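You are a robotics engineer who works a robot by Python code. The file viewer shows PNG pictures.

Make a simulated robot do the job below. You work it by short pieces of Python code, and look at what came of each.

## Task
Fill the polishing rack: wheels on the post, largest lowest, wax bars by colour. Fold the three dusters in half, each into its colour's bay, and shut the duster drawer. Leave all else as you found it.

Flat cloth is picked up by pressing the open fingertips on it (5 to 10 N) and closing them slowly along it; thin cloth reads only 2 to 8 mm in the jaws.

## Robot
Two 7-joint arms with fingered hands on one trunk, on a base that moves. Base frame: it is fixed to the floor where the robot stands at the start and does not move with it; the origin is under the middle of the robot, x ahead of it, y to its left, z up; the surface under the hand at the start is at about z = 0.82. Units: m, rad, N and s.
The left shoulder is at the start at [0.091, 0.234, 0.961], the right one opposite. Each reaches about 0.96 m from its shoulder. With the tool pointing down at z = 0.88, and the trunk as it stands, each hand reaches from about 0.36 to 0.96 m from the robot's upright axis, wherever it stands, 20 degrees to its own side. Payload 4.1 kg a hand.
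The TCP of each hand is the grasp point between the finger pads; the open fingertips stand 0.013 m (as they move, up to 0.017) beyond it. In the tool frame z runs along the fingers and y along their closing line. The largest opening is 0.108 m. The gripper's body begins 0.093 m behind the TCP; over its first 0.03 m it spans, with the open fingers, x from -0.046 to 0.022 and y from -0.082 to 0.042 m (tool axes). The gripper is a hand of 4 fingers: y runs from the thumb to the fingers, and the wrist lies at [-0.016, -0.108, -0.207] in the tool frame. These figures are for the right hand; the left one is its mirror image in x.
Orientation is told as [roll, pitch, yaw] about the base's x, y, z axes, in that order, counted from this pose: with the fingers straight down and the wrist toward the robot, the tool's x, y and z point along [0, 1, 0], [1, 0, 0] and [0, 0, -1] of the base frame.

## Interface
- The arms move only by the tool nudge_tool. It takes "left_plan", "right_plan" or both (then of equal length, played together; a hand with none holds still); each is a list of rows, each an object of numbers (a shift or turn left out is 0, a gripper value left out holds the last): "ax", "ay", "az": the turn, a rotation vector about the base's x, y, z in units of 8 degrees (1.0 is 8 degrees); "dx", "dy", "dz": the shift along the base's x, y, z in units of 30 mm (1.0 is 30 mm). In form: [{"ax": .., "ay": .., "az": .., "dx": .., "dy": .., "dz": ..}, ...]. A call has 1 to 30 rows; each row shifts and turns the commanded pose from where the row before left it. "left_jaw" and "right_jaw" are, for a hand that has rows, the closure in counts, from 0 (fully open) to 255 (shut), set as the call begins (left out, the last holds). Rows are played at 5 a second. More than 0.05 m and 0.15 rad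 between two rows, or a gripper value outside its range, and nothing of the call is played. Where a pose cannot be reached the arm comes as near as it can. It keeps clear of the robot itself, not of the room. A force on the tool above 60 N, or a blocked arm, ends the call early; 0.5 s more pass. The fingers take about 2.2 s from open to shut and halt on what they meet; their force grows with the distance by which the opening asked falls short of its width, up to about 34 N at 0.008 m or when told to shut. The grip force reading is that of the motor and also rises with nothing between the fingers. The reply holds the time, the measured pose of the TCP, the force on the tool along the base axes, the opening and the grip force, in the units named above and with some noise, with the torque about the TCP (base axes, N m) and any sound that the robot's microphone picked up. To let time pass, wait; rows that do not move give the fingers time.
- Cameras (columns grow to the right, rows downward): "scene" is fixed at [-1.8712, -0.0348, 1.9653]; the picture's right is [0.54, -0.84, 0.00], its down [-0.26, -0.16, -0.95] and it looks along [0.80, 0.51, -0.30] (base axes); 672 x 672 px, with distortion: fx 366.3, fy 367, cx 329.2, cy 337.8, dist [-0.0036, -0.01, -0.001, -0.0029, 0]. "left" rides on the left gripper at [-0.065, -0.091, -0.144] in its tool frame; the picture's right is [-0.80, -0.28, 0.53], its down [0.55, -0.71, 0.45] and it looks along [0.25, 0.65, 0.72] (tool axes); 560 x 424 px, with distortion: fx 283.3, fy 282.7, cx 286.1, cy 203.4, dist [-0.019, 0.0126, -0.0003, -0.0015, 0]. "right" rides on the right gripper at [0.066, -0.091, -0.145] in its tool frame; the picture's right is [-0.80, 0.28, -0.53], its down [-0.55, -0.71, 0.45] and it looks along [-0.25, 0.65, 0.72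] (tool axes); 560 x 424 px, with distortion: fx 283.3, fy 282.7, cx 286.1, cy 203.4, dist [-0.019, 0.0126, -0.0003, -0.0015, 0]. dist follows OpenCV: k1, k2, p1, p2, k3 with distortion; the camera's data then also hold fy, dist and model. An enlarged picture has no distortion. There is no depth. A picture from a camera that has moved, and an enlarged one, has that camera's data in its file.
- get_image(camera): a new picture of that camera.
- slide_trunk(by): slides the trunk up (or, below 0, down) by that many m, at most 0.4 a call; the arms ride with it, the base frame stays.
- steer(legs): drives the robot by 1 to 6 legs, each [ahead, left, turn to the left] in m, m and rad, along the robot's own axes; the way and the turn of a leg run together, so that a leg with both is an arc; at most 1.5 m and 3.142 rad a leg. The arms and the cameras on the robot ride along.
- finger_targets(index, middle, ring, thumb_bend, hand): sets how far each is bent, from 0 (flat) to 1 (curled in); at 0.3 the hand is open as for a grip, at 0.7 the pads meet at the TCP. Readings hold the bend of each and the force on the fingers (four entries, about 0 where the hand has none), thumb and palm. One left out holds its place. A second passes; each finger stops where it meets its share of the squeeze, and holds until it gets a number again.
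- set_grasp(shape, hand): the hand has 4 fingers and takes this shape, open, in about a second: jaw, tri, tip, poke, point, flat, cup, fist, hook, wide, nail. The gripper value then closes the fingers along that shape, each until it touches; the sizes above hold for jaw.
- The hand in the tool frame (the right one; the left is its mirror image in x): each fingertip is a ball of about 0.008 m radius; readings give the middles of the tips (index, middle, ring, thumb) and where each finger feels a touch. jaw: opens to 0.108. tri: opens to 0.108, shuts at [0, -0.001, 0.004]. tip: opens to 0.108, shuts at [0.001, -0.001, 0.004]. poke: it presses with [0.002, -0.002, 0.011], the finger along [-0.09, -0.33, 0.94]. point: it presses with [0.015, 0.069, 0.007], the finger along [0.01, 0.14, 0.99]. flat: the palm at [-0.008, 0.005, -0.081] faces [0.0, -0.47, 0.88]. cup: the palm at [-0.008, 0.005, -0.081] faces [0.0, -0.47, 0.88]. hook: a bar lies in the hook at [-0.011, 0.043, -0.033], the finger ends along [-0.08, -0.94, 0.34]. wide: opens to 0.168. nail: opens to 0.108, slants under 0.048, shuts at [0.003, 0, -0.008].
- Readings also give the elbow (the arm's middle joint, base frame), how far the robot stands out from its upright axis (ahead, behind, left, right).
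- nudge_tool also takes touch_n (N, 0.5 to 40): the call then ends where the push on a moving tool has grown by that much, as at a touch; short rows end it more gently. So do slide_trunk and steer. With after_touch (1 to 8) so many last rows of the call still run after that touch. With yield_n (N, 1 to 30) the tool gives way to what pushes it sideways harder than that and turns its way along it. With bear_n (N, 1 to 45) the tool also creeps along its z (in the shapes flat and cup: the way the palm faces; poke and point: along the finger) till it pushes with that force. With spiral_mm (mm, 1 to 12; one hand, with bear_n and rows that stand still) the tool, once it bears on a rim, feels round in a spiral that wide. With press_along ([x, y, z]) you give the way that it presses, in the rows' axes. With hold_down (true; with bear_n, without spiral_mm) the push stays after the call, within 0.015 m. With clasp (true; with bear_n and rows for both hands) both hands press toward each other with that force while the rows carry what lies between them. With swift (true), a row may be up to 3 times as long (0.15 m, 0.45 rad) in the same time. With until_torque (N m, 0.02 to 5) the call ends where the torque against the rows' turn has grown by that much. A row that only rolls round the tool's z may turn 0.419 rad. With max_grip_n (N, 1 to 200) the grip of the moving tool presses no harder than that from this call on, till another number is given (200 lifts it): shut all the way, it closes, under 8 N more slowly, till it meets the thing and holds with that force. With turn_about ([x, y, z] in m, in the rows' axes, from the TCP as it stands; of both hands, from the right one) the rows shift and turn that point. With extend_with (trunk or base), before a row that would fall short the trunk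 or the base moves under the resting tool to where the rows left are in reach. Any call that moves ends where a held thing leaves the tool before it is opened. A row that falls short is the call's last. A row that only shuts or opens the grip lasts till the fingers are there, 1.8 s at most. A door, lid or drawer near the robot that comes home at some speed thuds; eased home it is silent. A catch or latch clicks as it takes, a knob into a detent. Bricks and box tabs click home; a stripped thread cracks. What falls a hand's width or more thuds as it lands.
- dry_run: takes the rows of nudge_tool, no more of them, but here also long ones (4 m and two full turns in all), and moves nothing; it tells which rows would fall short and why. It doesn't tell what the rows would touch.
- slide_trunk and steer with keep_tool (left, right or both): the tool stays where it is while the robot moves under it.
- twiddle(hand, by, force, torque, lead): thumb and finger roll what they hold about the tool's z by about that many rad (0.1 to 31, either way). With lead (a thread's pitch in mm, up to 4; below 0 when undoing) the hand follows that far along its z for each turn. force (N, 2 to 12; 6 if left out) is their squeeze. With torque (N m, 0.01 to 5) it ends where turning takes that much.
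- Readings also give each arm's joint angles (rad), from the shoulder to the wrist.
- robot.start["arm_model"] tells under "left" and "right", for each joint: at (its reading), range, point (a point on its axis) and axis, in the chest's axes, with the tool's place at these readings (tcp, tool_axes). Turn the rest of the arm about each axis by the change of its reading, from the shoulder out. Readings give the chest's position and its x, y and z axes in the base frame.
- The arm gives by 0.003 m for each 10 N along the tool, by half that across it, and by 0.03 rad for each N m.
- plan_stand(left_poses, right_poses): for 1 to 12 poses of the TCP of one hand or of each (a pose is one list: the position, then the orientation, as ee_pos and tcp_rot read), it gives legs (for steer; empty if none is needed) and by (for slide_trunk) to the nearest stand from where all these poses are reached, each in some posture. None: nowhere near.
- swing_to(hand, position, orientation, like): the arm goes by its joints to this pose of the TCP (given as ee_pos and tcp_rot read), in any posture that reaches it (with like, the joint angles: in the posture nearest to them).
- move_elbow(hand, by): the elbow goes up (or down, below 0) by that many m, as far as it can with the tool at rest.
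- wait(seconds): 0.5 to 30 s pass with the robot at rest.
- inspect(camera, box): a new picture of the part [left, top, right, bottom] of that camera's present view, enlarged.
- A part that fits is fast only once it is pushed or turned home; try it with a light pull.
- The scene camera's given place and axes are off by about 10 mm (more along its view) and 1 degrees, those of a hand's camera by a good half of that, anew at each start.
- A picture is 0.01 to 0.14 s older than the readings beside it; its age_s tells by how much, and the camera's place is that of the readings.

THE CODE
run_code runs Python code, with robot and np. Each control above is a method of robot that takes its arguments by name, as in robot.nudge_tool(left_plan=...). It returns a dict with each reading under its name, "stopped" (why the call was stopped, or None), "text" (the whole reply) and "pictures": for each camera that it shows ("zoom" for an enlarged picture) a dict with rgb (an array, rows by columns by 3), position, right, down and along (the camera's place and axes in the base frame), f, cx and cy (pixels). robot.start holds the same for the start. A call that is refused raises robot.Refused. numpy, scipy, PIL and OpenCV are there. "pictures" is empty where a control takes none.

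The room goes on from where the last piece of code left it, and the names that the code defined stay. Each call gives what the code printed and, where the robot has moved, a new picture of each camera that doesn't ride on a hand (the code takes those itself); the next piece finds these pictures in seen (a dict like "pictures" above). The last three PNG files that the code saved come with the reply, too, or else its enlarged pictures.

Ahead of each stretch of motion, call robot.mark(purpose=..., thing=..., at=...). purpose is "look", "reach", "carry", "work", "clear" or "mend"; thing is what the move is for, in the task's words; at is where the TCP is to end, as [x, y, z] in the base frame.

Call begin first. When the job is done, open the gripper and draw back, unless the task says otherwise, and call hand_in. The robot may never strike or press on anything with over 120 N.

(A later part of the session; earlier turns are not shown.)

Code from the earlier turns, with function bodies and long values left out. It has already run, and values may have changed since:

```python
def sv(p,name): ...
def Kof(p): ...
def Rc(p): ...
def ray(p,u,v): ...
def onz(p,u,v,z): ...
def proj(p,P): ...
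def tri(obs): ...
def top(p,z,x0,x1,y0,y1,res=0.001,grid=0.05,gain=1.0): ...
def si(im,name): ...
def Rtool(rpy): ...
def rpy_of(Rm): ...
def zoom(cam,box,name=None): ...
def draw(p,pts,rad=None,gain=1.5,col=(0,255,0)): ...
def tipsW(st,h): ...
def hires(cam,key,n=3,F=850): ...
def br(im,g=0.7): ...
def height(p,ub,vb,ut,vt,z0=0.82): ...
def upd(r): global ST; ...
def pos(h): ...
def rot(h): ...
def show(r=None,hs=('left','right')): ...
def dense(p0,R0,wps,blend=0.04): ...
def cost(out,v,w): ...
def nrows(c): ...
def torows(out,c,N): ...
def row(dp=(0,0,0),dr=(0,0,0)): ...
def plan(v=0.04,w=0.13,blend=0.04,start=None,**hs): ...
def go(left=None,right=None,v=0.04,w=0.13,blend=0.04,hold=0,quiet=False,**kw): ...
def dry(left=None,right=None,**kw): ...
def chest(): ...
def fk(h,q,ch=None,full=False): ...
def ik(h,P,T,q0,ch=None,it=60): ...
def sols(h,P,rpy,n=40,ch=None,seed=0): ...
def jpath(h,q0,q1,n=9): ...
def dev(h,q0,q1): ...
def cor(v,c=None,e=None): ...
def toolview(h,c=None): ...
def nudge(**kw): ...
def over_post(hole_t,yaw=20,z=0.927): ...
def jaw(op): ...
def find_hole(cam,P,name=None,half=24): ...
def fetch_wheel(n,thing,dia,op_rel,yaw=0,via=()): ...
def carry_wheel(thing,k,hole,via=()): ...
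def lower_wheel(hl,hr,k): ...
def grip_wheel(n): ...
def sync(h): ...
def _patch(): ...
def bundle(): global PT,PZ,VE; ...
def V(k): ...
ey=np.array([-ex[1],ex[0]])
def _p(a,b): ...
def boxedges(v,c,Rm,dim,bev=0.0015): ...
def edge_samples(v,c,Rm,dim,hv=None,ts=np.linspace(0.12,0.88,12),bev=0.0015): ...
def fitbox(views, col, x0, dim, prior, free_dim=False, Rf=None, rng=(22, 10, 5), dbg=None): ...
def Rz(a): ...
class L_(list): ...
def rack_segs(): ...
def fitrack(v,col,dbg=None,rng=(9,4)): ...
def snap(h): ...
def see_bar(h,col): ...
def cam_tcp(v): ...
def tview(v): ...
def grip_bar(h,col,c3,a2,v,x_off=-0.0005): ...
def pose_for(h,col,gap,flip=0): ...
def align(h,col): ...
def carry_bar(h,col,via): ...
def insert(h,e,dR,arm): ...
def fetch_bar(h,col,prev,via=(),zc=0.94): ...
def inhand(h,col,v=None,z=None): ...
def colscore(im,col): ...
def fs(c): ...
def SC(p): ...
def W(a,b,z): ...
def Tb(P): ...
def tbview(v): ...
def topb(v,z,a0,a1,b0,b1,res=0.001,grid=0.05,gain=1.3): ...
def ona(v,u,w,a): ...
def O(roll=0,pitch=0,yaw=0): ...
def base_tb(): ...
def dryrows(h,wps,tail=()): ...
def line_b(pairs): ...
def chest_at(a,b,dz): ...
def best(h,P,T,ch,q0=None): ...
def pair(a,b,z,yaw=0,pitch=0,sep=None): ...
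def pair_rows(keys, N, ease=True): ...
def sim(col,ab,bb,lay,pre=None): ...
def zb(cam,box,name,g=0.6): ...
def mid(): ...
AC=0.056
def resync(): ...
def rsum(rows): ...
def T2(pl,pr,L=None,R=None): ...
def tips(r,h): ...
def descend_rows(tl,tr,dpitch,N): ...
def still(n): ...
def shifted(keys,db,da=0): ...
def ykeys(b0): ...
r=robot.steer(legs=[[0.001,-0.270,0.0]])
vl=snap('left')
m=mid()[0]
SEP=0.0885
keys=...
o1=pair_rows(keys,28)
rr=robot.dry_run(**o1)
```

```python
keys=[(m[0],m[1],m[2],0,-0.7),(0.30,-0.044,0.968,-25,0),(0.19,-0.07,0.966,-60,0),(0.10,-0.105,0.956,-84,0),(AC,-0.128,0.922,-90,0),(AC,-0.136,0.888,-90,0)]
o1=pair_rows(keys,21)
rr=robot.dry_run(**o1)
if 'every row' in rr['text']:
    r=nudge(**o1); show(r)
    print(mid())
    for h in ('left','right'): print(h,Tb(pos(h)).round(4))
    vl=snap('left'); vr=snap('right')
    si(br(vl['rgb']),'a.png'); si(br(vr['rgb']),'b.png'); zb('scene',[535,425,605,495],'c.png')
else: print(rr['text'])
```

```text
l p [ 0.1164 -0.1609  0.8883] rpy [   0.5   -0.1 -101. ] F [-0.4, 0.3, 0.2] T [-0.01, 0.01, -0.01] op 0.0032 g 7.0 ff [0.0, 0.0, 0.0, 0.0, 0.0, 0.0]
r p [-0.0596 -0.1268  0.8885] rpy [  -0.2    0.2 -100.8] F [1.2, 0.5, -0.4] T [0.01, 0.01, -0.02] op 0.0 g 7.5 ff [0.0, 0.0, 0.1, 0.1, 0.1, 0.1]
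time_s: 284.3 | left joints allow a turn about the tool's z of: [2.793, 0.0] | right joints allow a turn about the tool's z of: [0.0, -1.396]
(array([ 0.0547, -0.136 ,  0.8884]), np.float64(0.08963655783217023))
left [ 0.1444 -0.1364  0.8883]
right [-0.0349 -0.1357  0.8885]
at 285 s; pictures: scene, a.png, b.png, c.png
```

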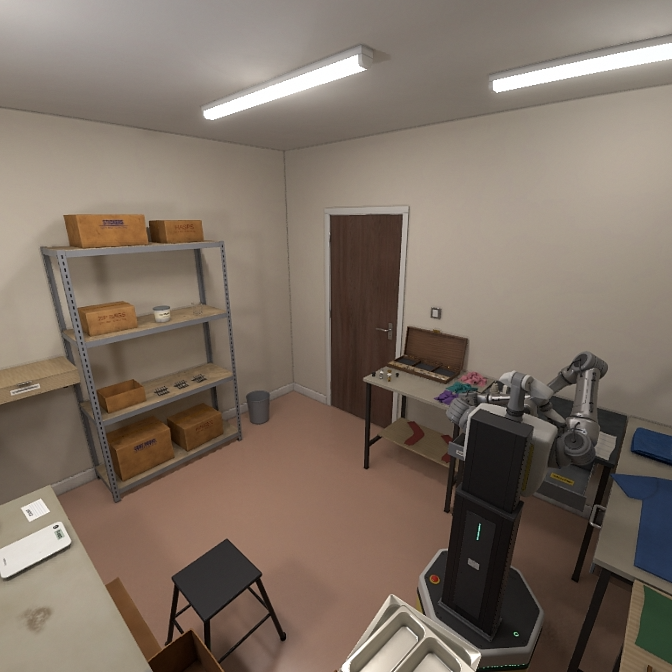

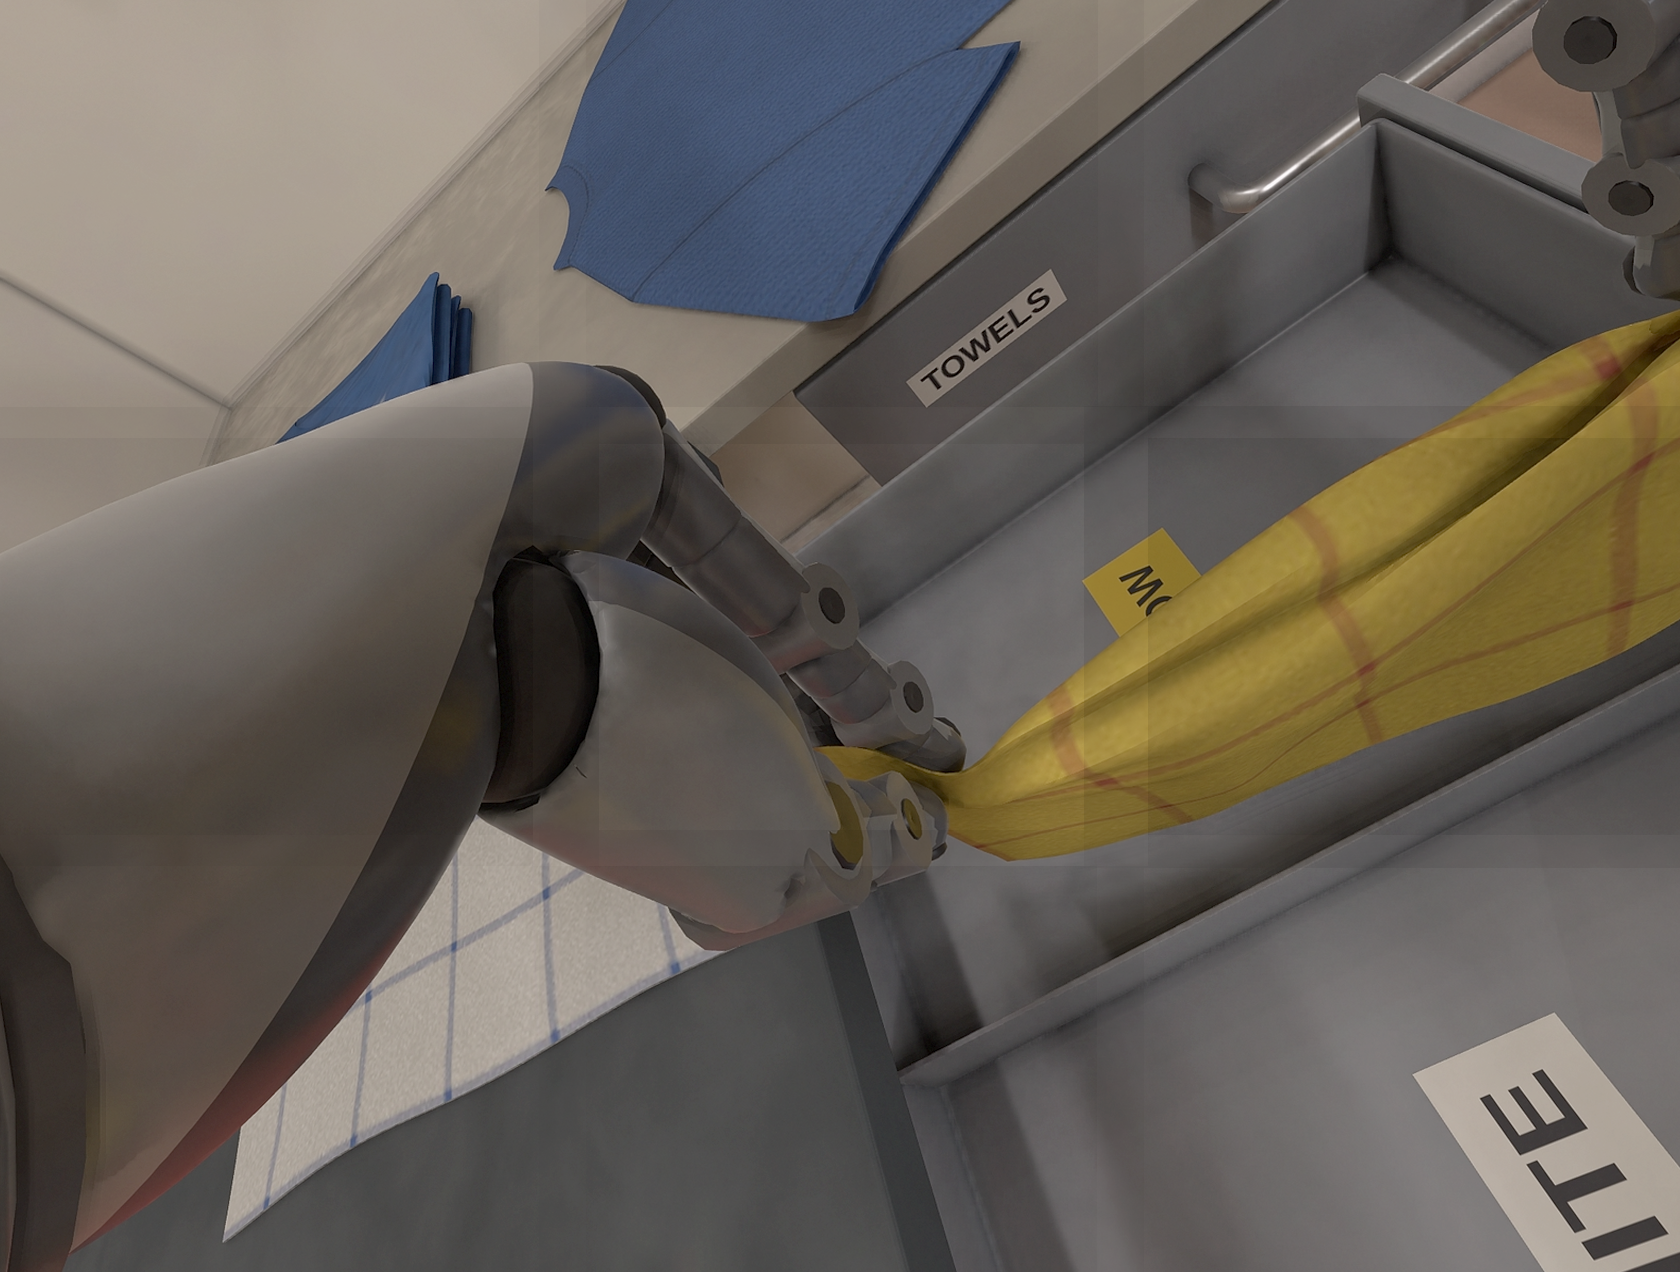

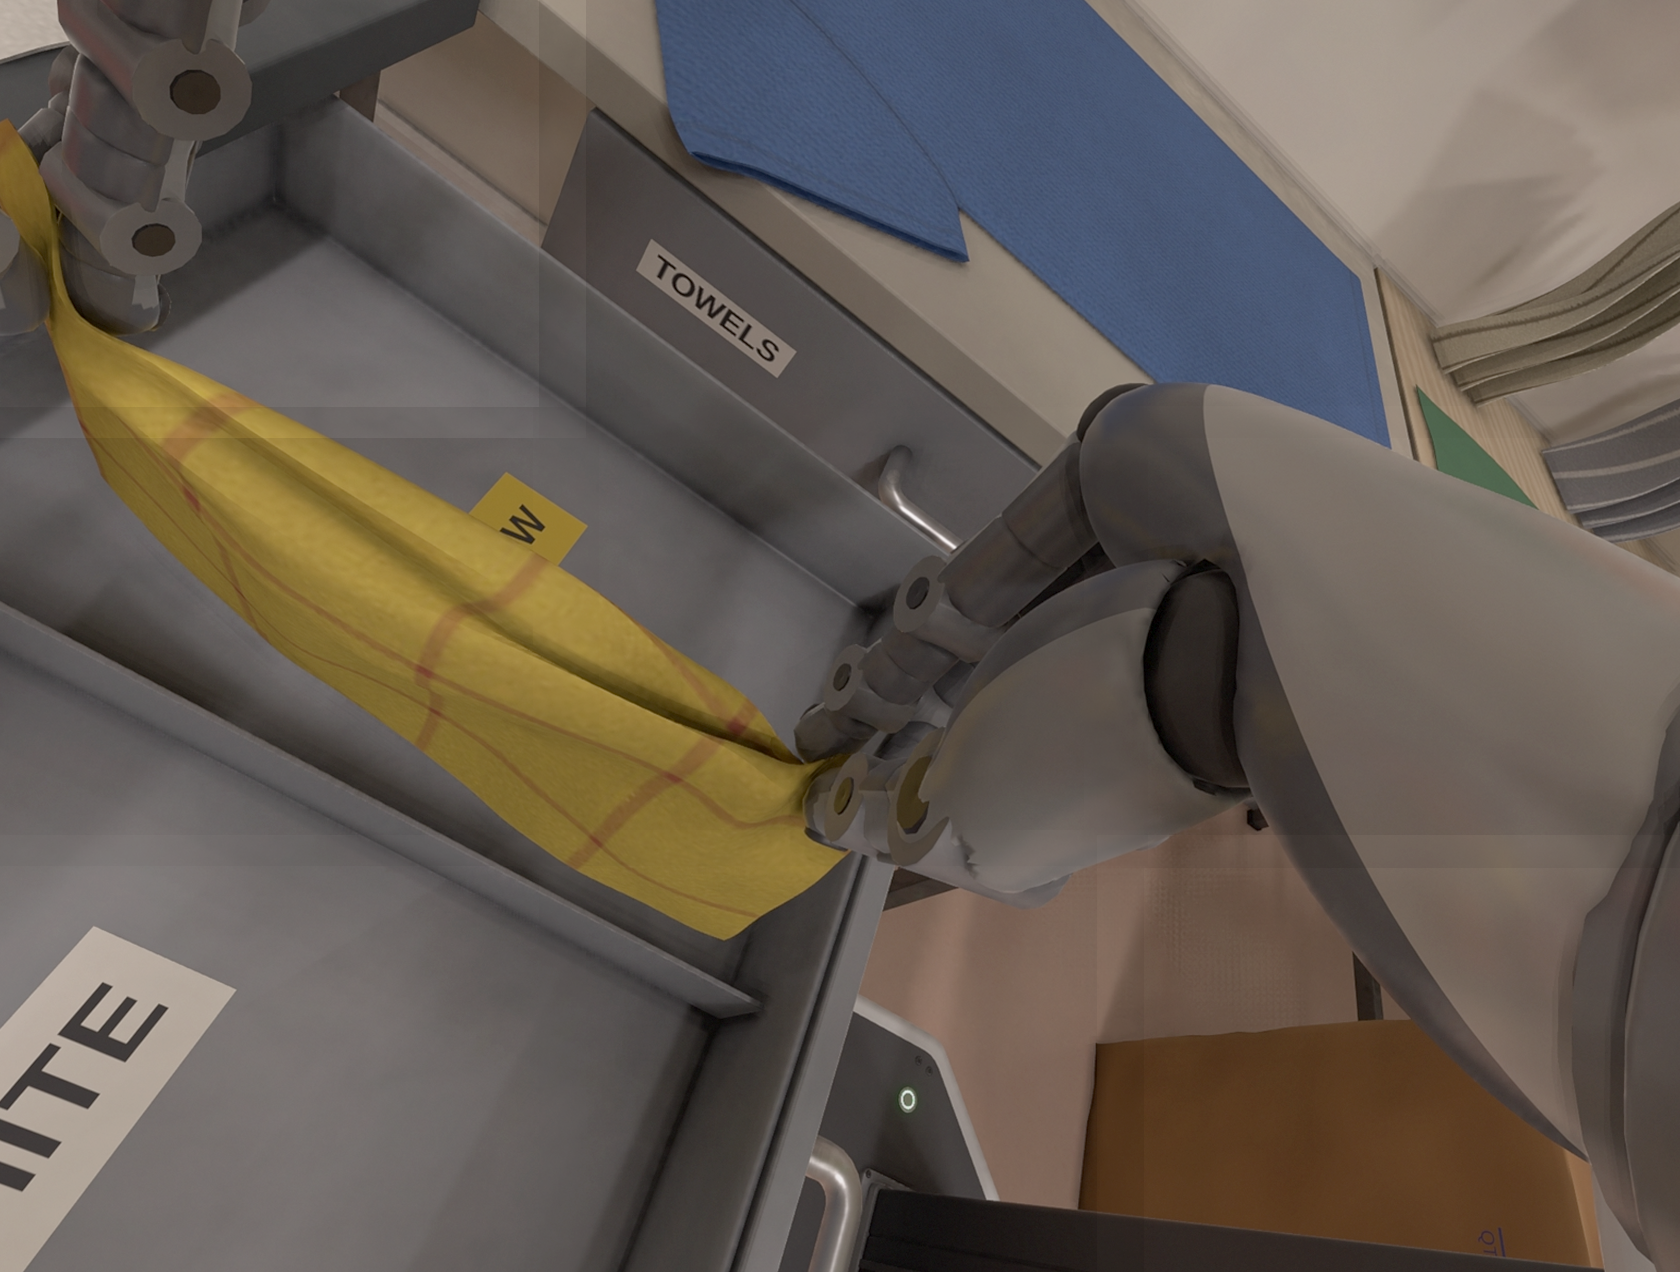

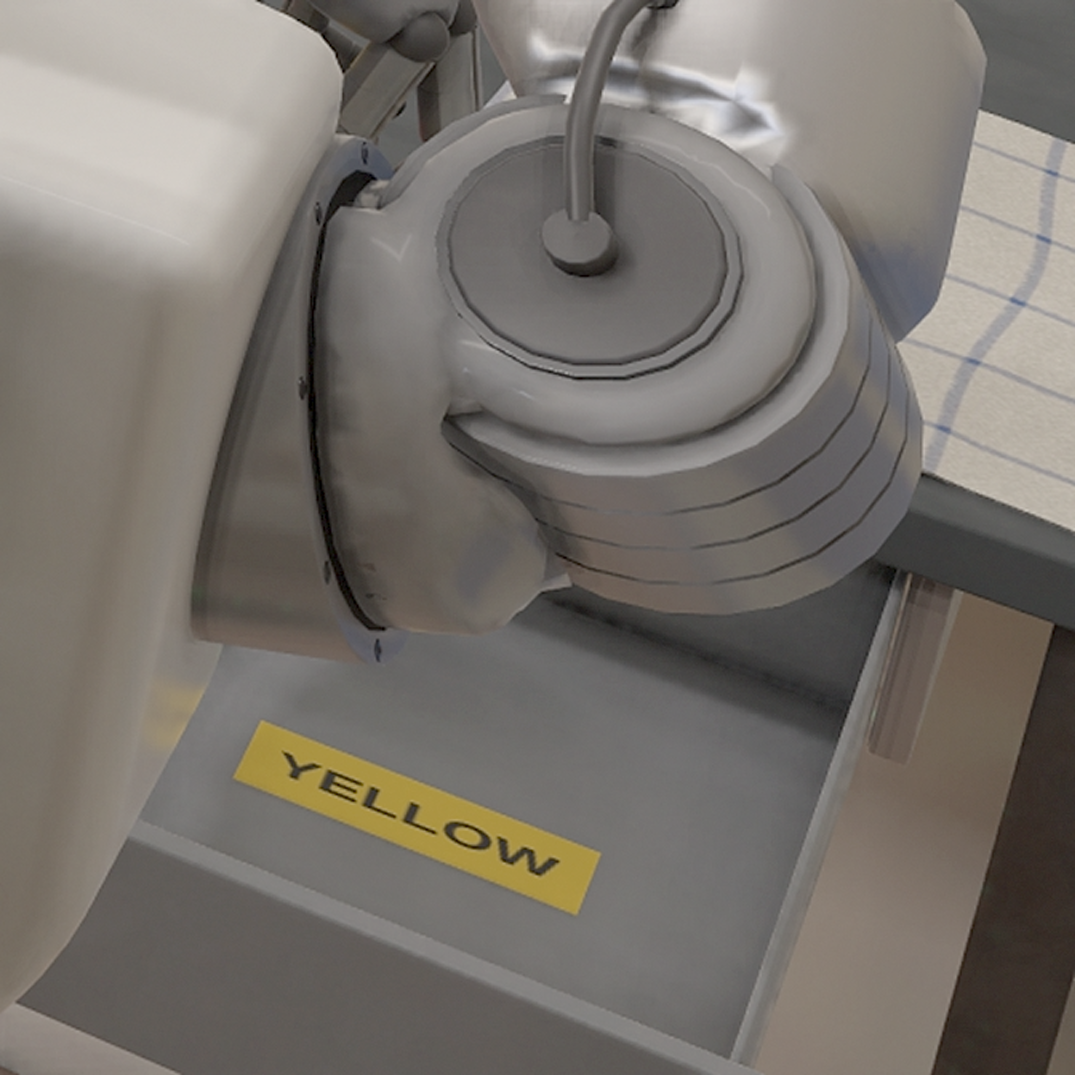

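```python
print('divider',Tb(onz(vl,1400,838,0.756)).round(3),Tb(onz(vr,400,808,0.756)).round(3),'wall',Tb(onz(vl,1100,462,0.72)).round(3), 'front',Tb(onz(vl,1385,258,0.72)).round(3))
o1=pair_rows([(AC,-0.136,0.888,-90,0),(AC,-0.141,0.871,-90,0),(AC,-0.155,0.856,-90,0),(AC,-0.175,0.844,-90,0),(AC,-0.193,0.837,-90,0)],8)
ex=W(1,0,0)-W(0,0,0)
for i in range(3):
    for k,j in (('dx',0),('dy',1)):
        o1['right_plan'][i][k]+=float(ex[j]*0.001/0.03)
rr=robot.dry_run(**o1)
if 'every row' in rr['text']:
    r=nudge(**o1); show(r)
    for h in ('left','right'): print(h,Tb(pos(h)).round(4))
    vl=snap('left'); vr=snap('right')
    si(br(vl['rgb']),'a.png'); si(br(vr['rgb']),'b.png'); zb('scene',[535,440,595,500],'c.png')
else: print(rr['text'])
```

```text
divider [ 0.059 -0.114  0.756] [ 0.045 -0.119  0.756] wall [ 0.056 -0.326  0.72 ] front [-0.088 -0.328  0.72 ]
l p [ 0.107  -0.2166  0.8365] rpy [   0.5   -0.  -101. ] F [-0.1, -0.9, -0.5] T [0.02, -0.01, -0.01] op 0.0023 g 6.9 ff [0.0, 0.0, 0.0, 0.0, 0.0, 0.0]
r p [-0.0672 -0.1826  0.837 ] rpy [  -0.1    0.  -101.2] F [0.2, 0.1, 0.1] T [0.01, 0.03, -0.01] op 0.0 g 6.6 ff [0.1, 0.0, 0.1, 0.0, 0.0, 0.0]
time_s: 289.2 | left joints allow a turn about the tool's z of: [2.094, 0.0] | right joints allow a turn about the tool's z of: [0.0, -1.047]
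Traceback (most recent call last):
  File "code123", line 11, in <module>
    for h in ('left','right'): print(h,Tb(pos(h)).round(4))
                                       ~~^^^^^^^^
  File "code61", line 3, in Tb
    def Tb(P): P=np.asarray(P); return np.array([P[:2]@ex,P[:2]@ey,P[2]])
                                                 ~~~~~^~~
ValueError: matmul: Input operand 1 has a mismatch in its core dimension 0, with gufunc signature (n?,k),(k,m?)->(n?,m?) (size 3 is different from 2)
at 289 s; pictures: scene
```

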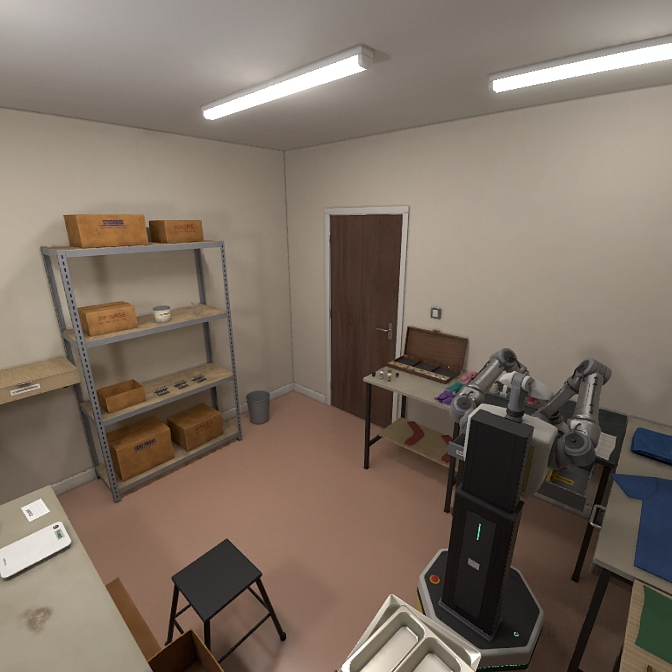

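```python
ex=np.array(ex[:2]); print(ex,ey)
for h in ('left','right'): print(h,Tb(pos(h)).round(4))
vl=snap('left'); vr=snap('right')
si(br(vl['rgb']),'a.png'); si(br(vr['rgb']),'b.png'); zb('scene',[535,440,595,500],'c.png')
```

```text
[ 0.9825 -0.1865] [0.1865 0.9825]
left [ 0.1455 -0.1928  0.8365]
right [-0.032  -0.1919  0.837 ]
at 289 s; pictures: a.png, b.png, c.png
```

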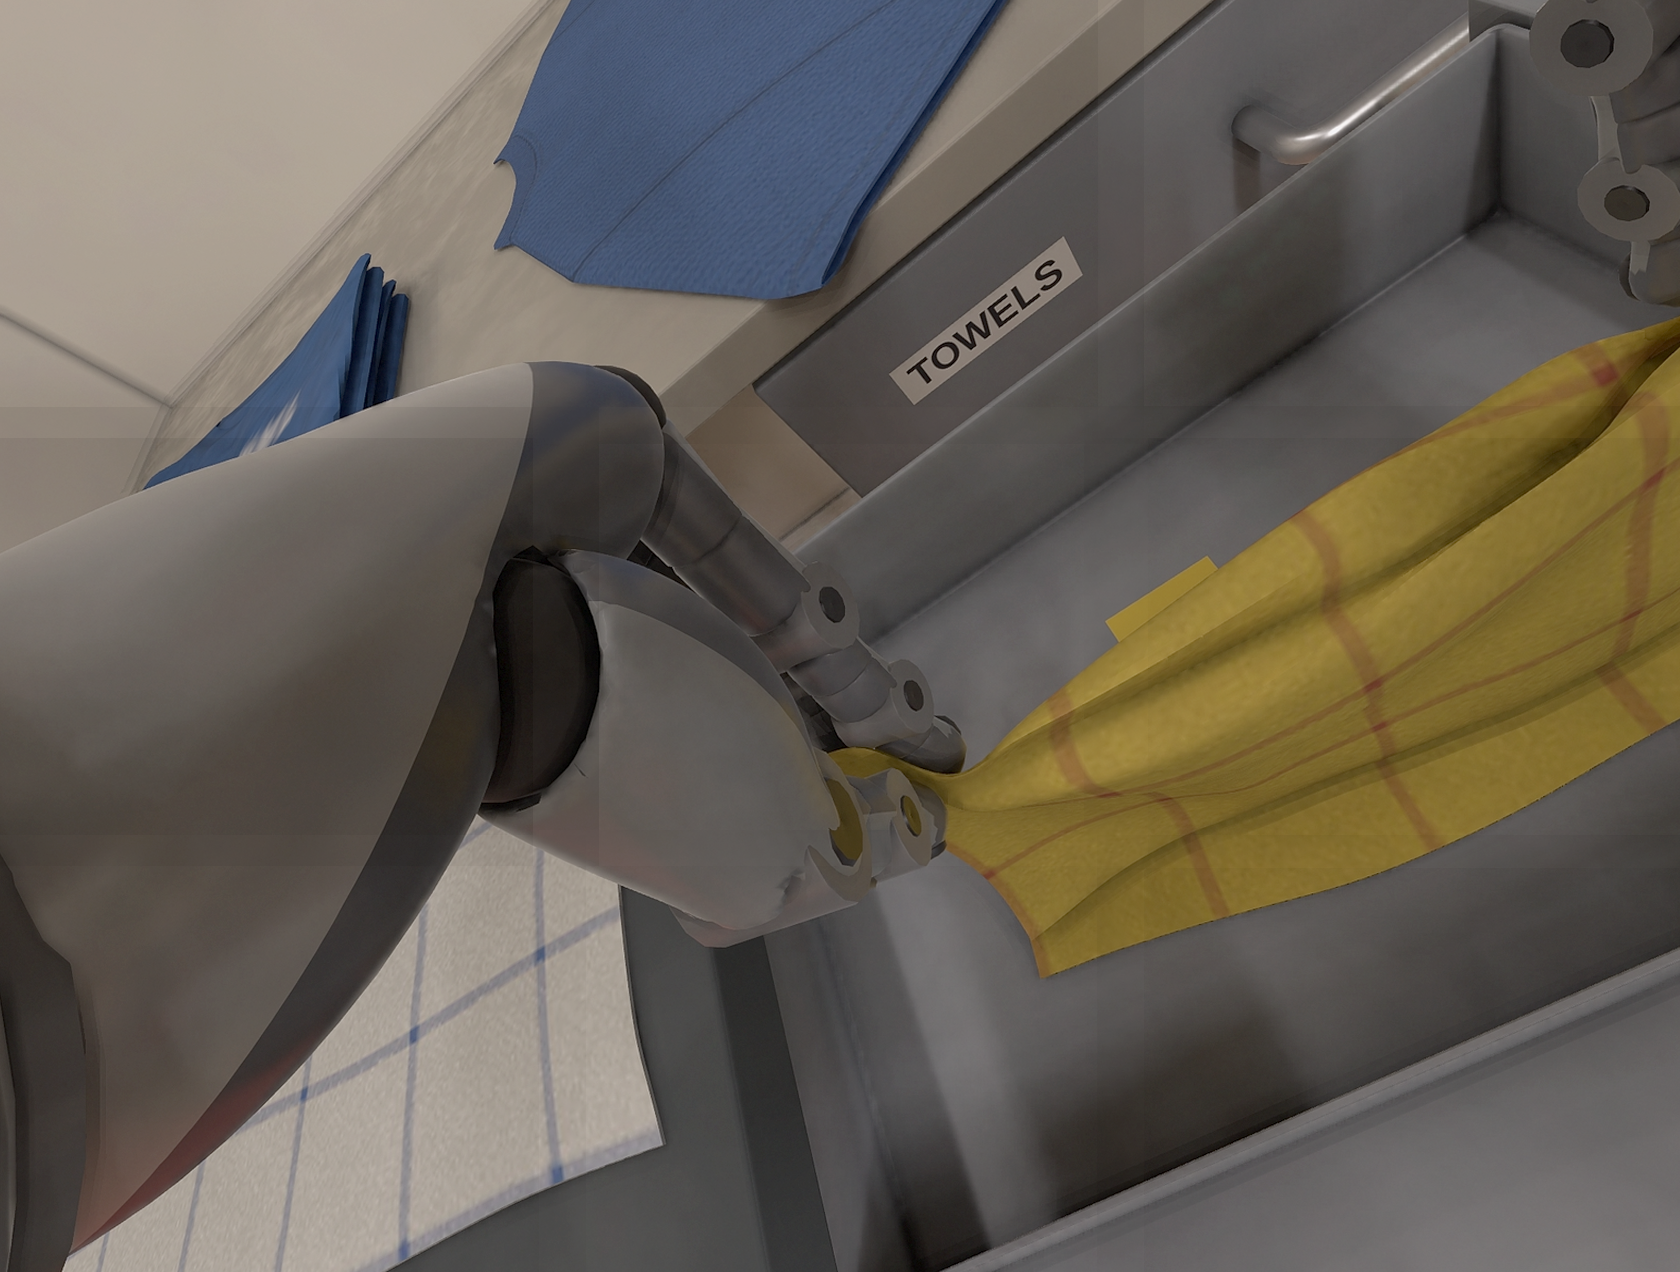

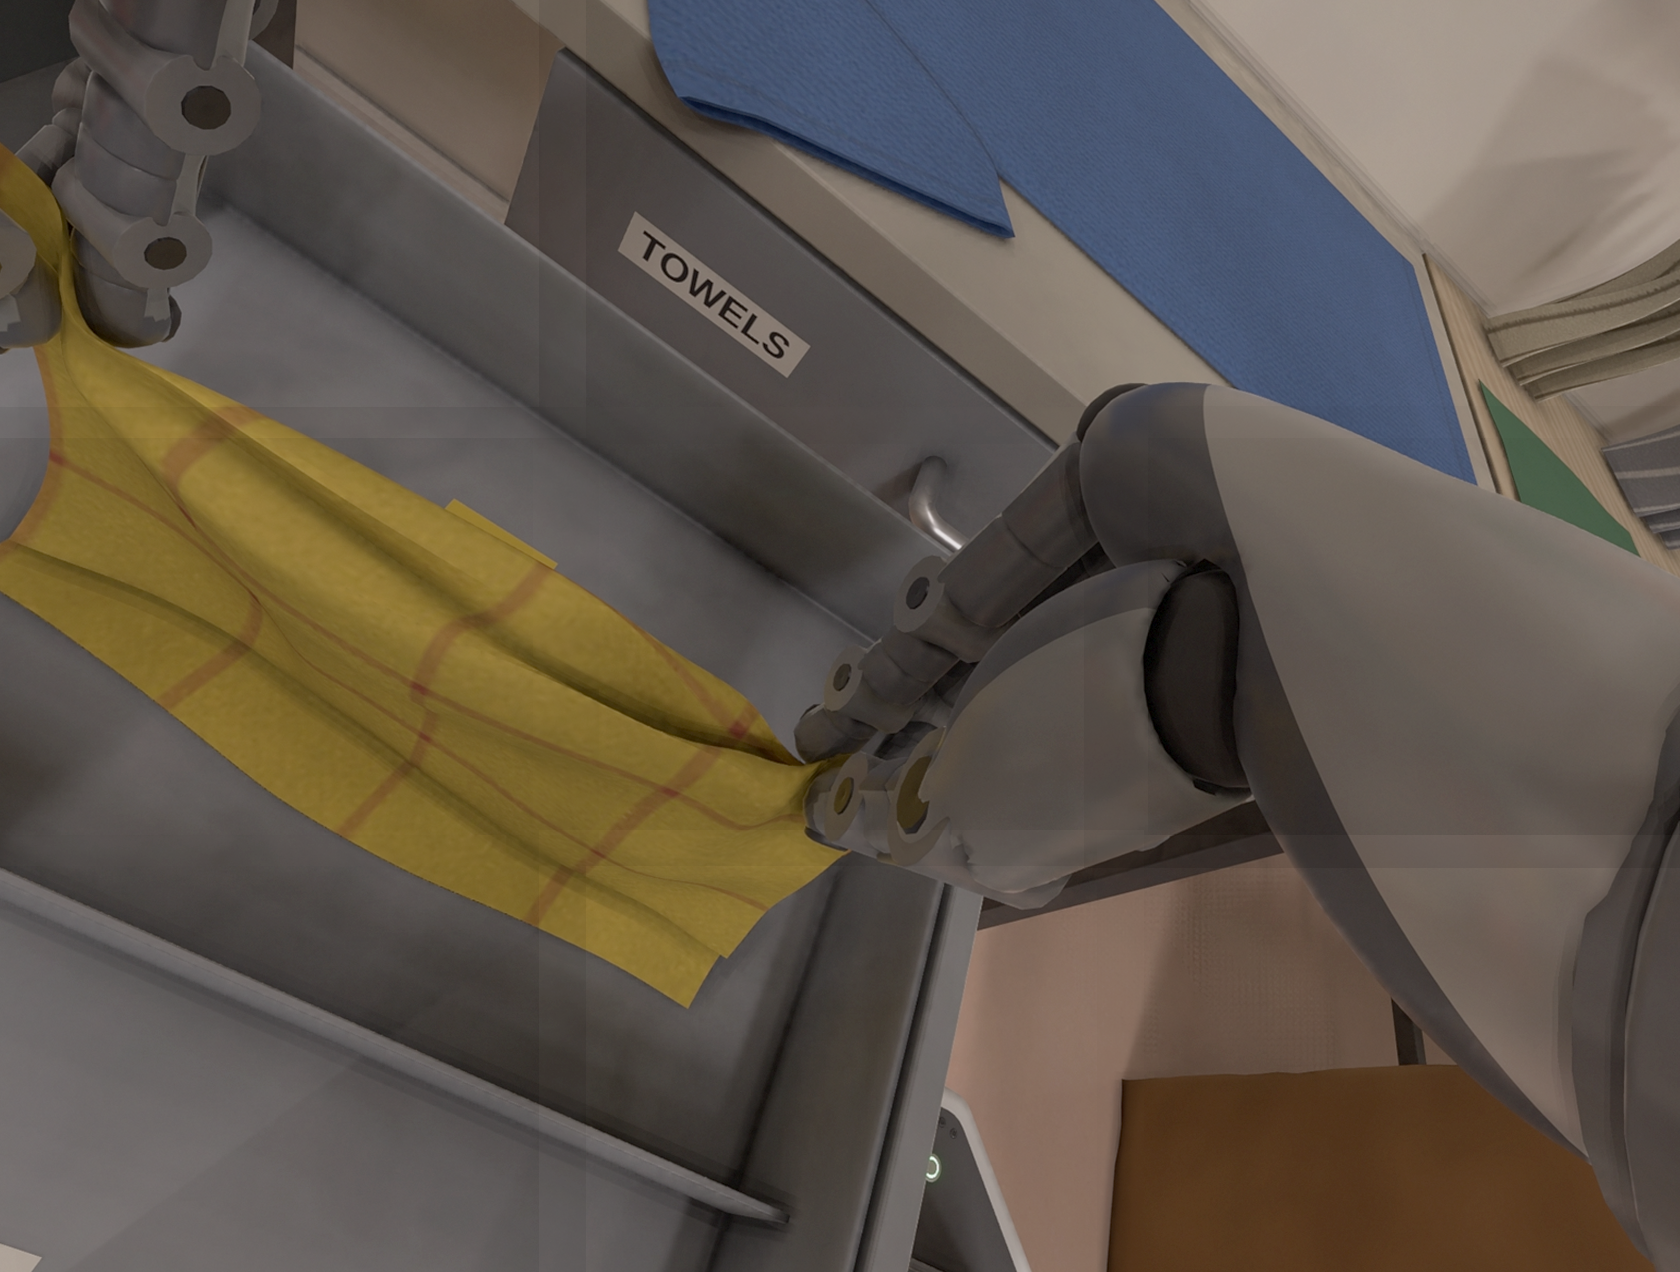

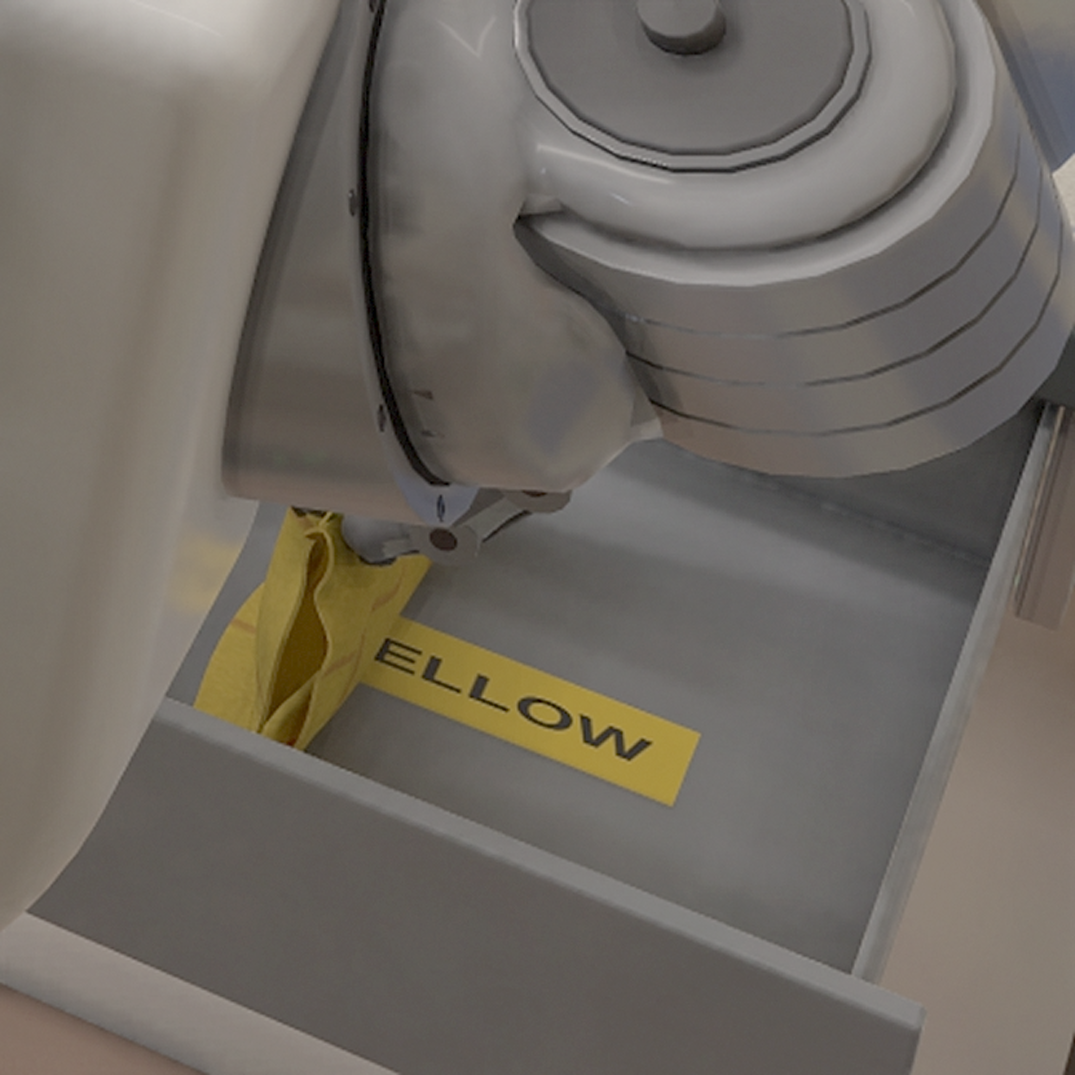

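```python
for nm,pl,pr in [('label',(1106,623),(453,499)),('label',(1208,556),(556,563)),('far',(1220,915),(165,705)),('far',(1435,848),(345,835)),('far',(1660,725),(533,922)),('near',(1190,835),(243,650)),('near',(1385,762),(412,765)),('near',(1608,672),(572,878)),('s1',(1165,799),(258,605)),('s1',(1379,727),(427,738)),('s1',(1633,612),(601,853)),('s2',(1374,686),(420,688))]:
    o=T2(pl,pr); print(nm,Tb(o[0]).round(4),o[1], Tb(onz(vl,*pl,0.723)).round(3))
print(Tb(onz(vl,1042,977,0.722)).round(3),Tb(onz(vl,1035,935,0.728)).round(3),Tb(onz(vr,689,1007,0.722)).round(3),Tb(onz(vr,727,958,0.728)).round(3))
```

```text
label [ 0.0937 -0.2683  0.7233] [0.0007, 0.0007] [ 0.094 -0.269  0.723]
label [ 0.0539 -0.2659  0.7276] [0.0008, 0.0008] [ 0.053 -0.27   0.723]
far [ 0.1124 -0.1692  0.7173] [0.0011, 0.0011] [ 0.112 -0.169  0.723]
far [ 0.0559 -0.16    0.7181] [0.0008, 0.0008] [ 0.056 -0.16   0.723]
far [-0.0001 -0.1602  0.725 ] [0.0009, 0.0009] [-0.001 -0.162  0.723]
near [ 0.1075 -0.1909  0.7211] [0.0015, 0.0015] [ 0.107 -0.192  0.723]
near [ 0.0524 -0.1829  0.7242] [0.0006, 0.0006] [ 0.052 -0.184  0.723]
near [-0.0064 -0.1807  0.7093] [0.0008, 0.0008] [-0.002 -0.178  0.723]
s1 [ 0.1054 -0.1929  0.7493] [0.0016, 0.0016] [ 0.108 -0.205  0.723]
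s1 [ 0.0518 -0.181   0.7548] [0.0009, 0.0009] [ 0.048 -0.193  0.723]
s1 [-0.0017 -0.1736  0.7625] [0.001, 0.001] [-0.017 -0.187  0.723]
s2 [ 0.0554 -0.1679  0.8126] [0.0009, 0.0009] [ 0.041 -0.204  0.723]
[ 0.167 -0.177  0.722] [ 0.162 -0.186  0.728] [-0.055 -0.158  0.722] [-0.058 -0.174  0.728]
at 289 s; pictures: none, as the robot has not moved
```

```python
for nm,pl,pr,h in [('R PIP',(1585,42),(917,592),'right'),('R DIP',(1627,203),(841,678),'right'),('L PIP',(832,604),(205,106),'left'),('L DIP',(911,695),(164,253),'left')]:
    P=T2(pl,pr)[0]; print(nm,(rot(h).T@(P-pos(h))).round(4))
print('wall top',Tb(onz(vl,1100,322,0.78)).round(3),Tb(onz(vr,600,287,0.78)).round(3),Tb(T2((1497,27),(1497,27))[0]) if 0 else '')
print('wall foot',Tb(onz(vl,1100,485,0.72)).round(3),Tb(onz(vr,600,457,0.72)).round(3))
```

```text
R PIP [ 0.0188  0.0162 -0.0402]
R DIP [ 0.0174  0.008  -0.0137]
L PIP [-0.021   0.0089 -0.0441]
L DIP [-0.0187  0.0029 -0.0159]
wall top [ 0.038 -0.334  0.78 ] [ 0.094 -0.335  0.78 ] 
wall foot [ 0.067 -0.325  0.72 ] [ 0.065 -0.323  0.72 ]
at 289 s; pictures: none, as the robot has not moved
```

```python
o1=pair_rows([(AC,-0.193,0.837,-90,0),(AC,-0.213,0.816,-90,1),(AC,-0.233,0.789,-90,2),(AC,-0.253,0.762,-90,3),(AC,-0.270,0.742,-90,4)],10)
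rr=robot.dry_run(**o1)
if 'every row' in rr['text']:
    robot.mark(purpose="carry",thing="yellow duster",at=[float(x) for x in W(AC+SEP,-0.27,0.742)])
    r=nudge(**o1); show(r)
    for h in ('left','right'): print(h,Tb(pos(h)).round(4))
    vl=snap('left'); vr=snap('right')
    si(br(vl['rgb']),'a.png'); si(br(vr['rgb']),'b.png'); zb('scene',[535,440,595,500],'c.png')
else: print(rr['text'])
```

```text
left hand would fall short: row 7 (row 7: the arm would meet the other arm; short by 0.01 m and 0.0 rad; another posture of the arm reaches the last pose; with extend_with the robot looks for a place from which the rows are in reach)
left fingertips at the last pose, as now bent (base frame): [[0.082, -0.292, 0.738], [0.099, -0.308, 0.738], [0.118, -0.298, 0.814], [0.093, -0.283, 0.74]]
right fingertips at the last pose, as now bent (base frame): [[-0.072, -0.266, 0.737], [-0.092, -0.263, 0.738], [-0.107, -0.254, 0.814], [-0.078, -0.25, 0.739]]
at 289 s; pictures: scene
```

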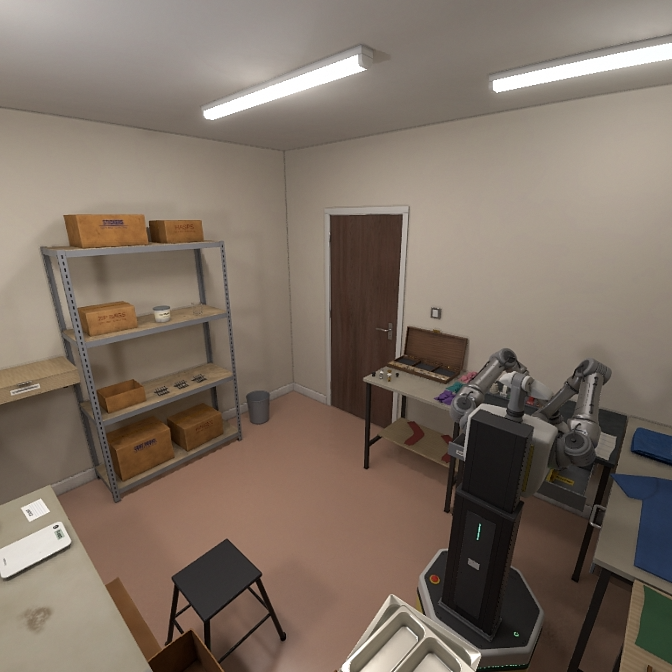

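```python
EA=np.r_[ex,0]; EB=np.r_[ey,0]
def addrot(o,h,axis,deg,i0=0,i1=None):
    rows=o[h+'_plan']; i1=i1 or len(rows); n=i1-i0
    for i in range(i0,i1):
        for k_,j_ in (('ax',0),('ay',1),('az',2)):
            rows[i][k_]=rows[i].get(k_,0)+float(axis[j_]*deg/n/8)
def variant(pit,lean_l,lean_r,N=10):
    o=pair_rows([(AC,-0.193,0.837,-90,0),(AC,-0.213,0.816,-90,pit*.25),(AC,-0.233,0.789,-90,pit*.5),(AC,-0.253,0.762,-90,pit*.75),(AC,-0.270,0.742,-90,pit)],N)
    addrot(o,'left',EB,lean_l,0,7); addrot(o,'right',EB,-lean_r,0,7)
    return o
for pit,ll,lr in [(0,0,0),(-4,0,0),(2,4,0),(2,0,4),(2,4,4),(0,3,3)]:
    rr=robot.dry_run(**variant(pit,ll,lr)); print(pit,ll,lr,rr['text'].split('left fingertips')[0][:160])
print(r['left_elbow'],r['right_elbow'],r['left_joint angles'],r['right_joint angles'])
```

```text
0 0 0 every row is in reach

-4 0 0 every row is in reach

2 4 0 every row is in reach

2 0 4 every row is in reach

2 4 4 every row is in reach

0 3 3 every row is in reach

[0.0655, 0.1302, 1.2795] [-0.0353, -0.2439, 1.3285] [2.035, 0.386, -2.03, 1.761, 2.405, -0.185, -0.471] [2.182, 0.435, -2.262, 2.169, -1.23, 1.134, 0.101]
at 289 s; pictures: scene
```

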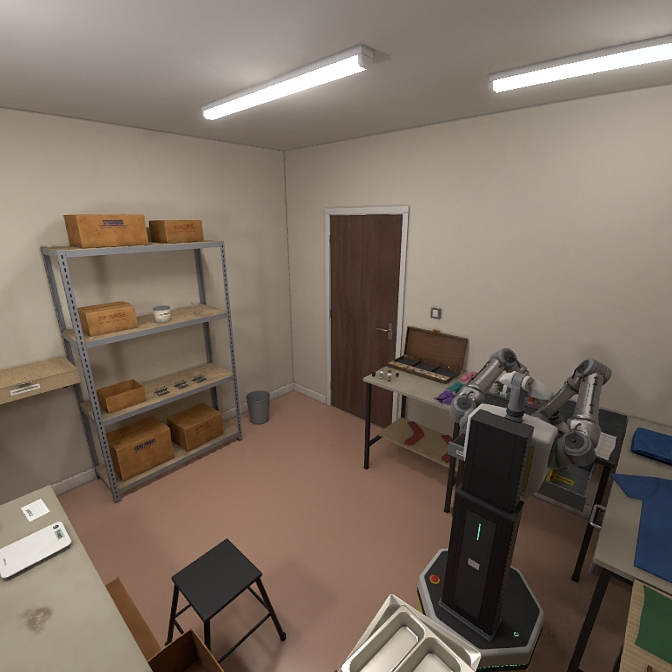

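```python
o1=variant(0,0.5,1.5)
rr=robot.dry_run(**o1)
if 'every row' in rr['text']:
    robot.mark(purpose="carry",thing="yellow duster",at=[float(x) for x in W(AC+SEP,-0.27,0.742)])
    r=nudge(**o1); show(r)
    for h in ('left','right'): print(h,Tb(pos(h)).round(4))
    vl=snap('left'); vr=snap('right')
    si(br(vl['rgb']),'a.png'); si(br(vr['rgb']),'b.png'); zb('scene',[535,440,595,500],'c.png')
else: print(rr['text'])
```

```text
l p [ 0.0931 -0.2903  0.7422] rpy [  -0.2   -0.4 -100.9] F [0.3, 4.4, 2.3] T [-0.17, 0.04, 0.01] op 0.0018 g 6.9 ff [0.1, 4.8, 0.1, 0.0, 0.1, 0.0]
r p [-0.0824 -0.259   0.7427] rpy [   1.     0.2 -101.1] F [0.1, -0.4, 0.0] T [0.0, -0.01, -0.04] op 0.0 g 7.0 ff [0.2, 0.0, 0.1, 0.0, 0.1, 0.0]
time_s: 292.1 | left joints allow a turn about the tool's z of: [1.222, 0.0] | right joints allow a turn about the tool's z of: [0.0, -1.047]
left [ 0.1456 -0.2678  0.7422]
right [-0.0326 -0.2698  0.7427]
at 292 s; pictures: scene, a.png, b.png, c.png
```

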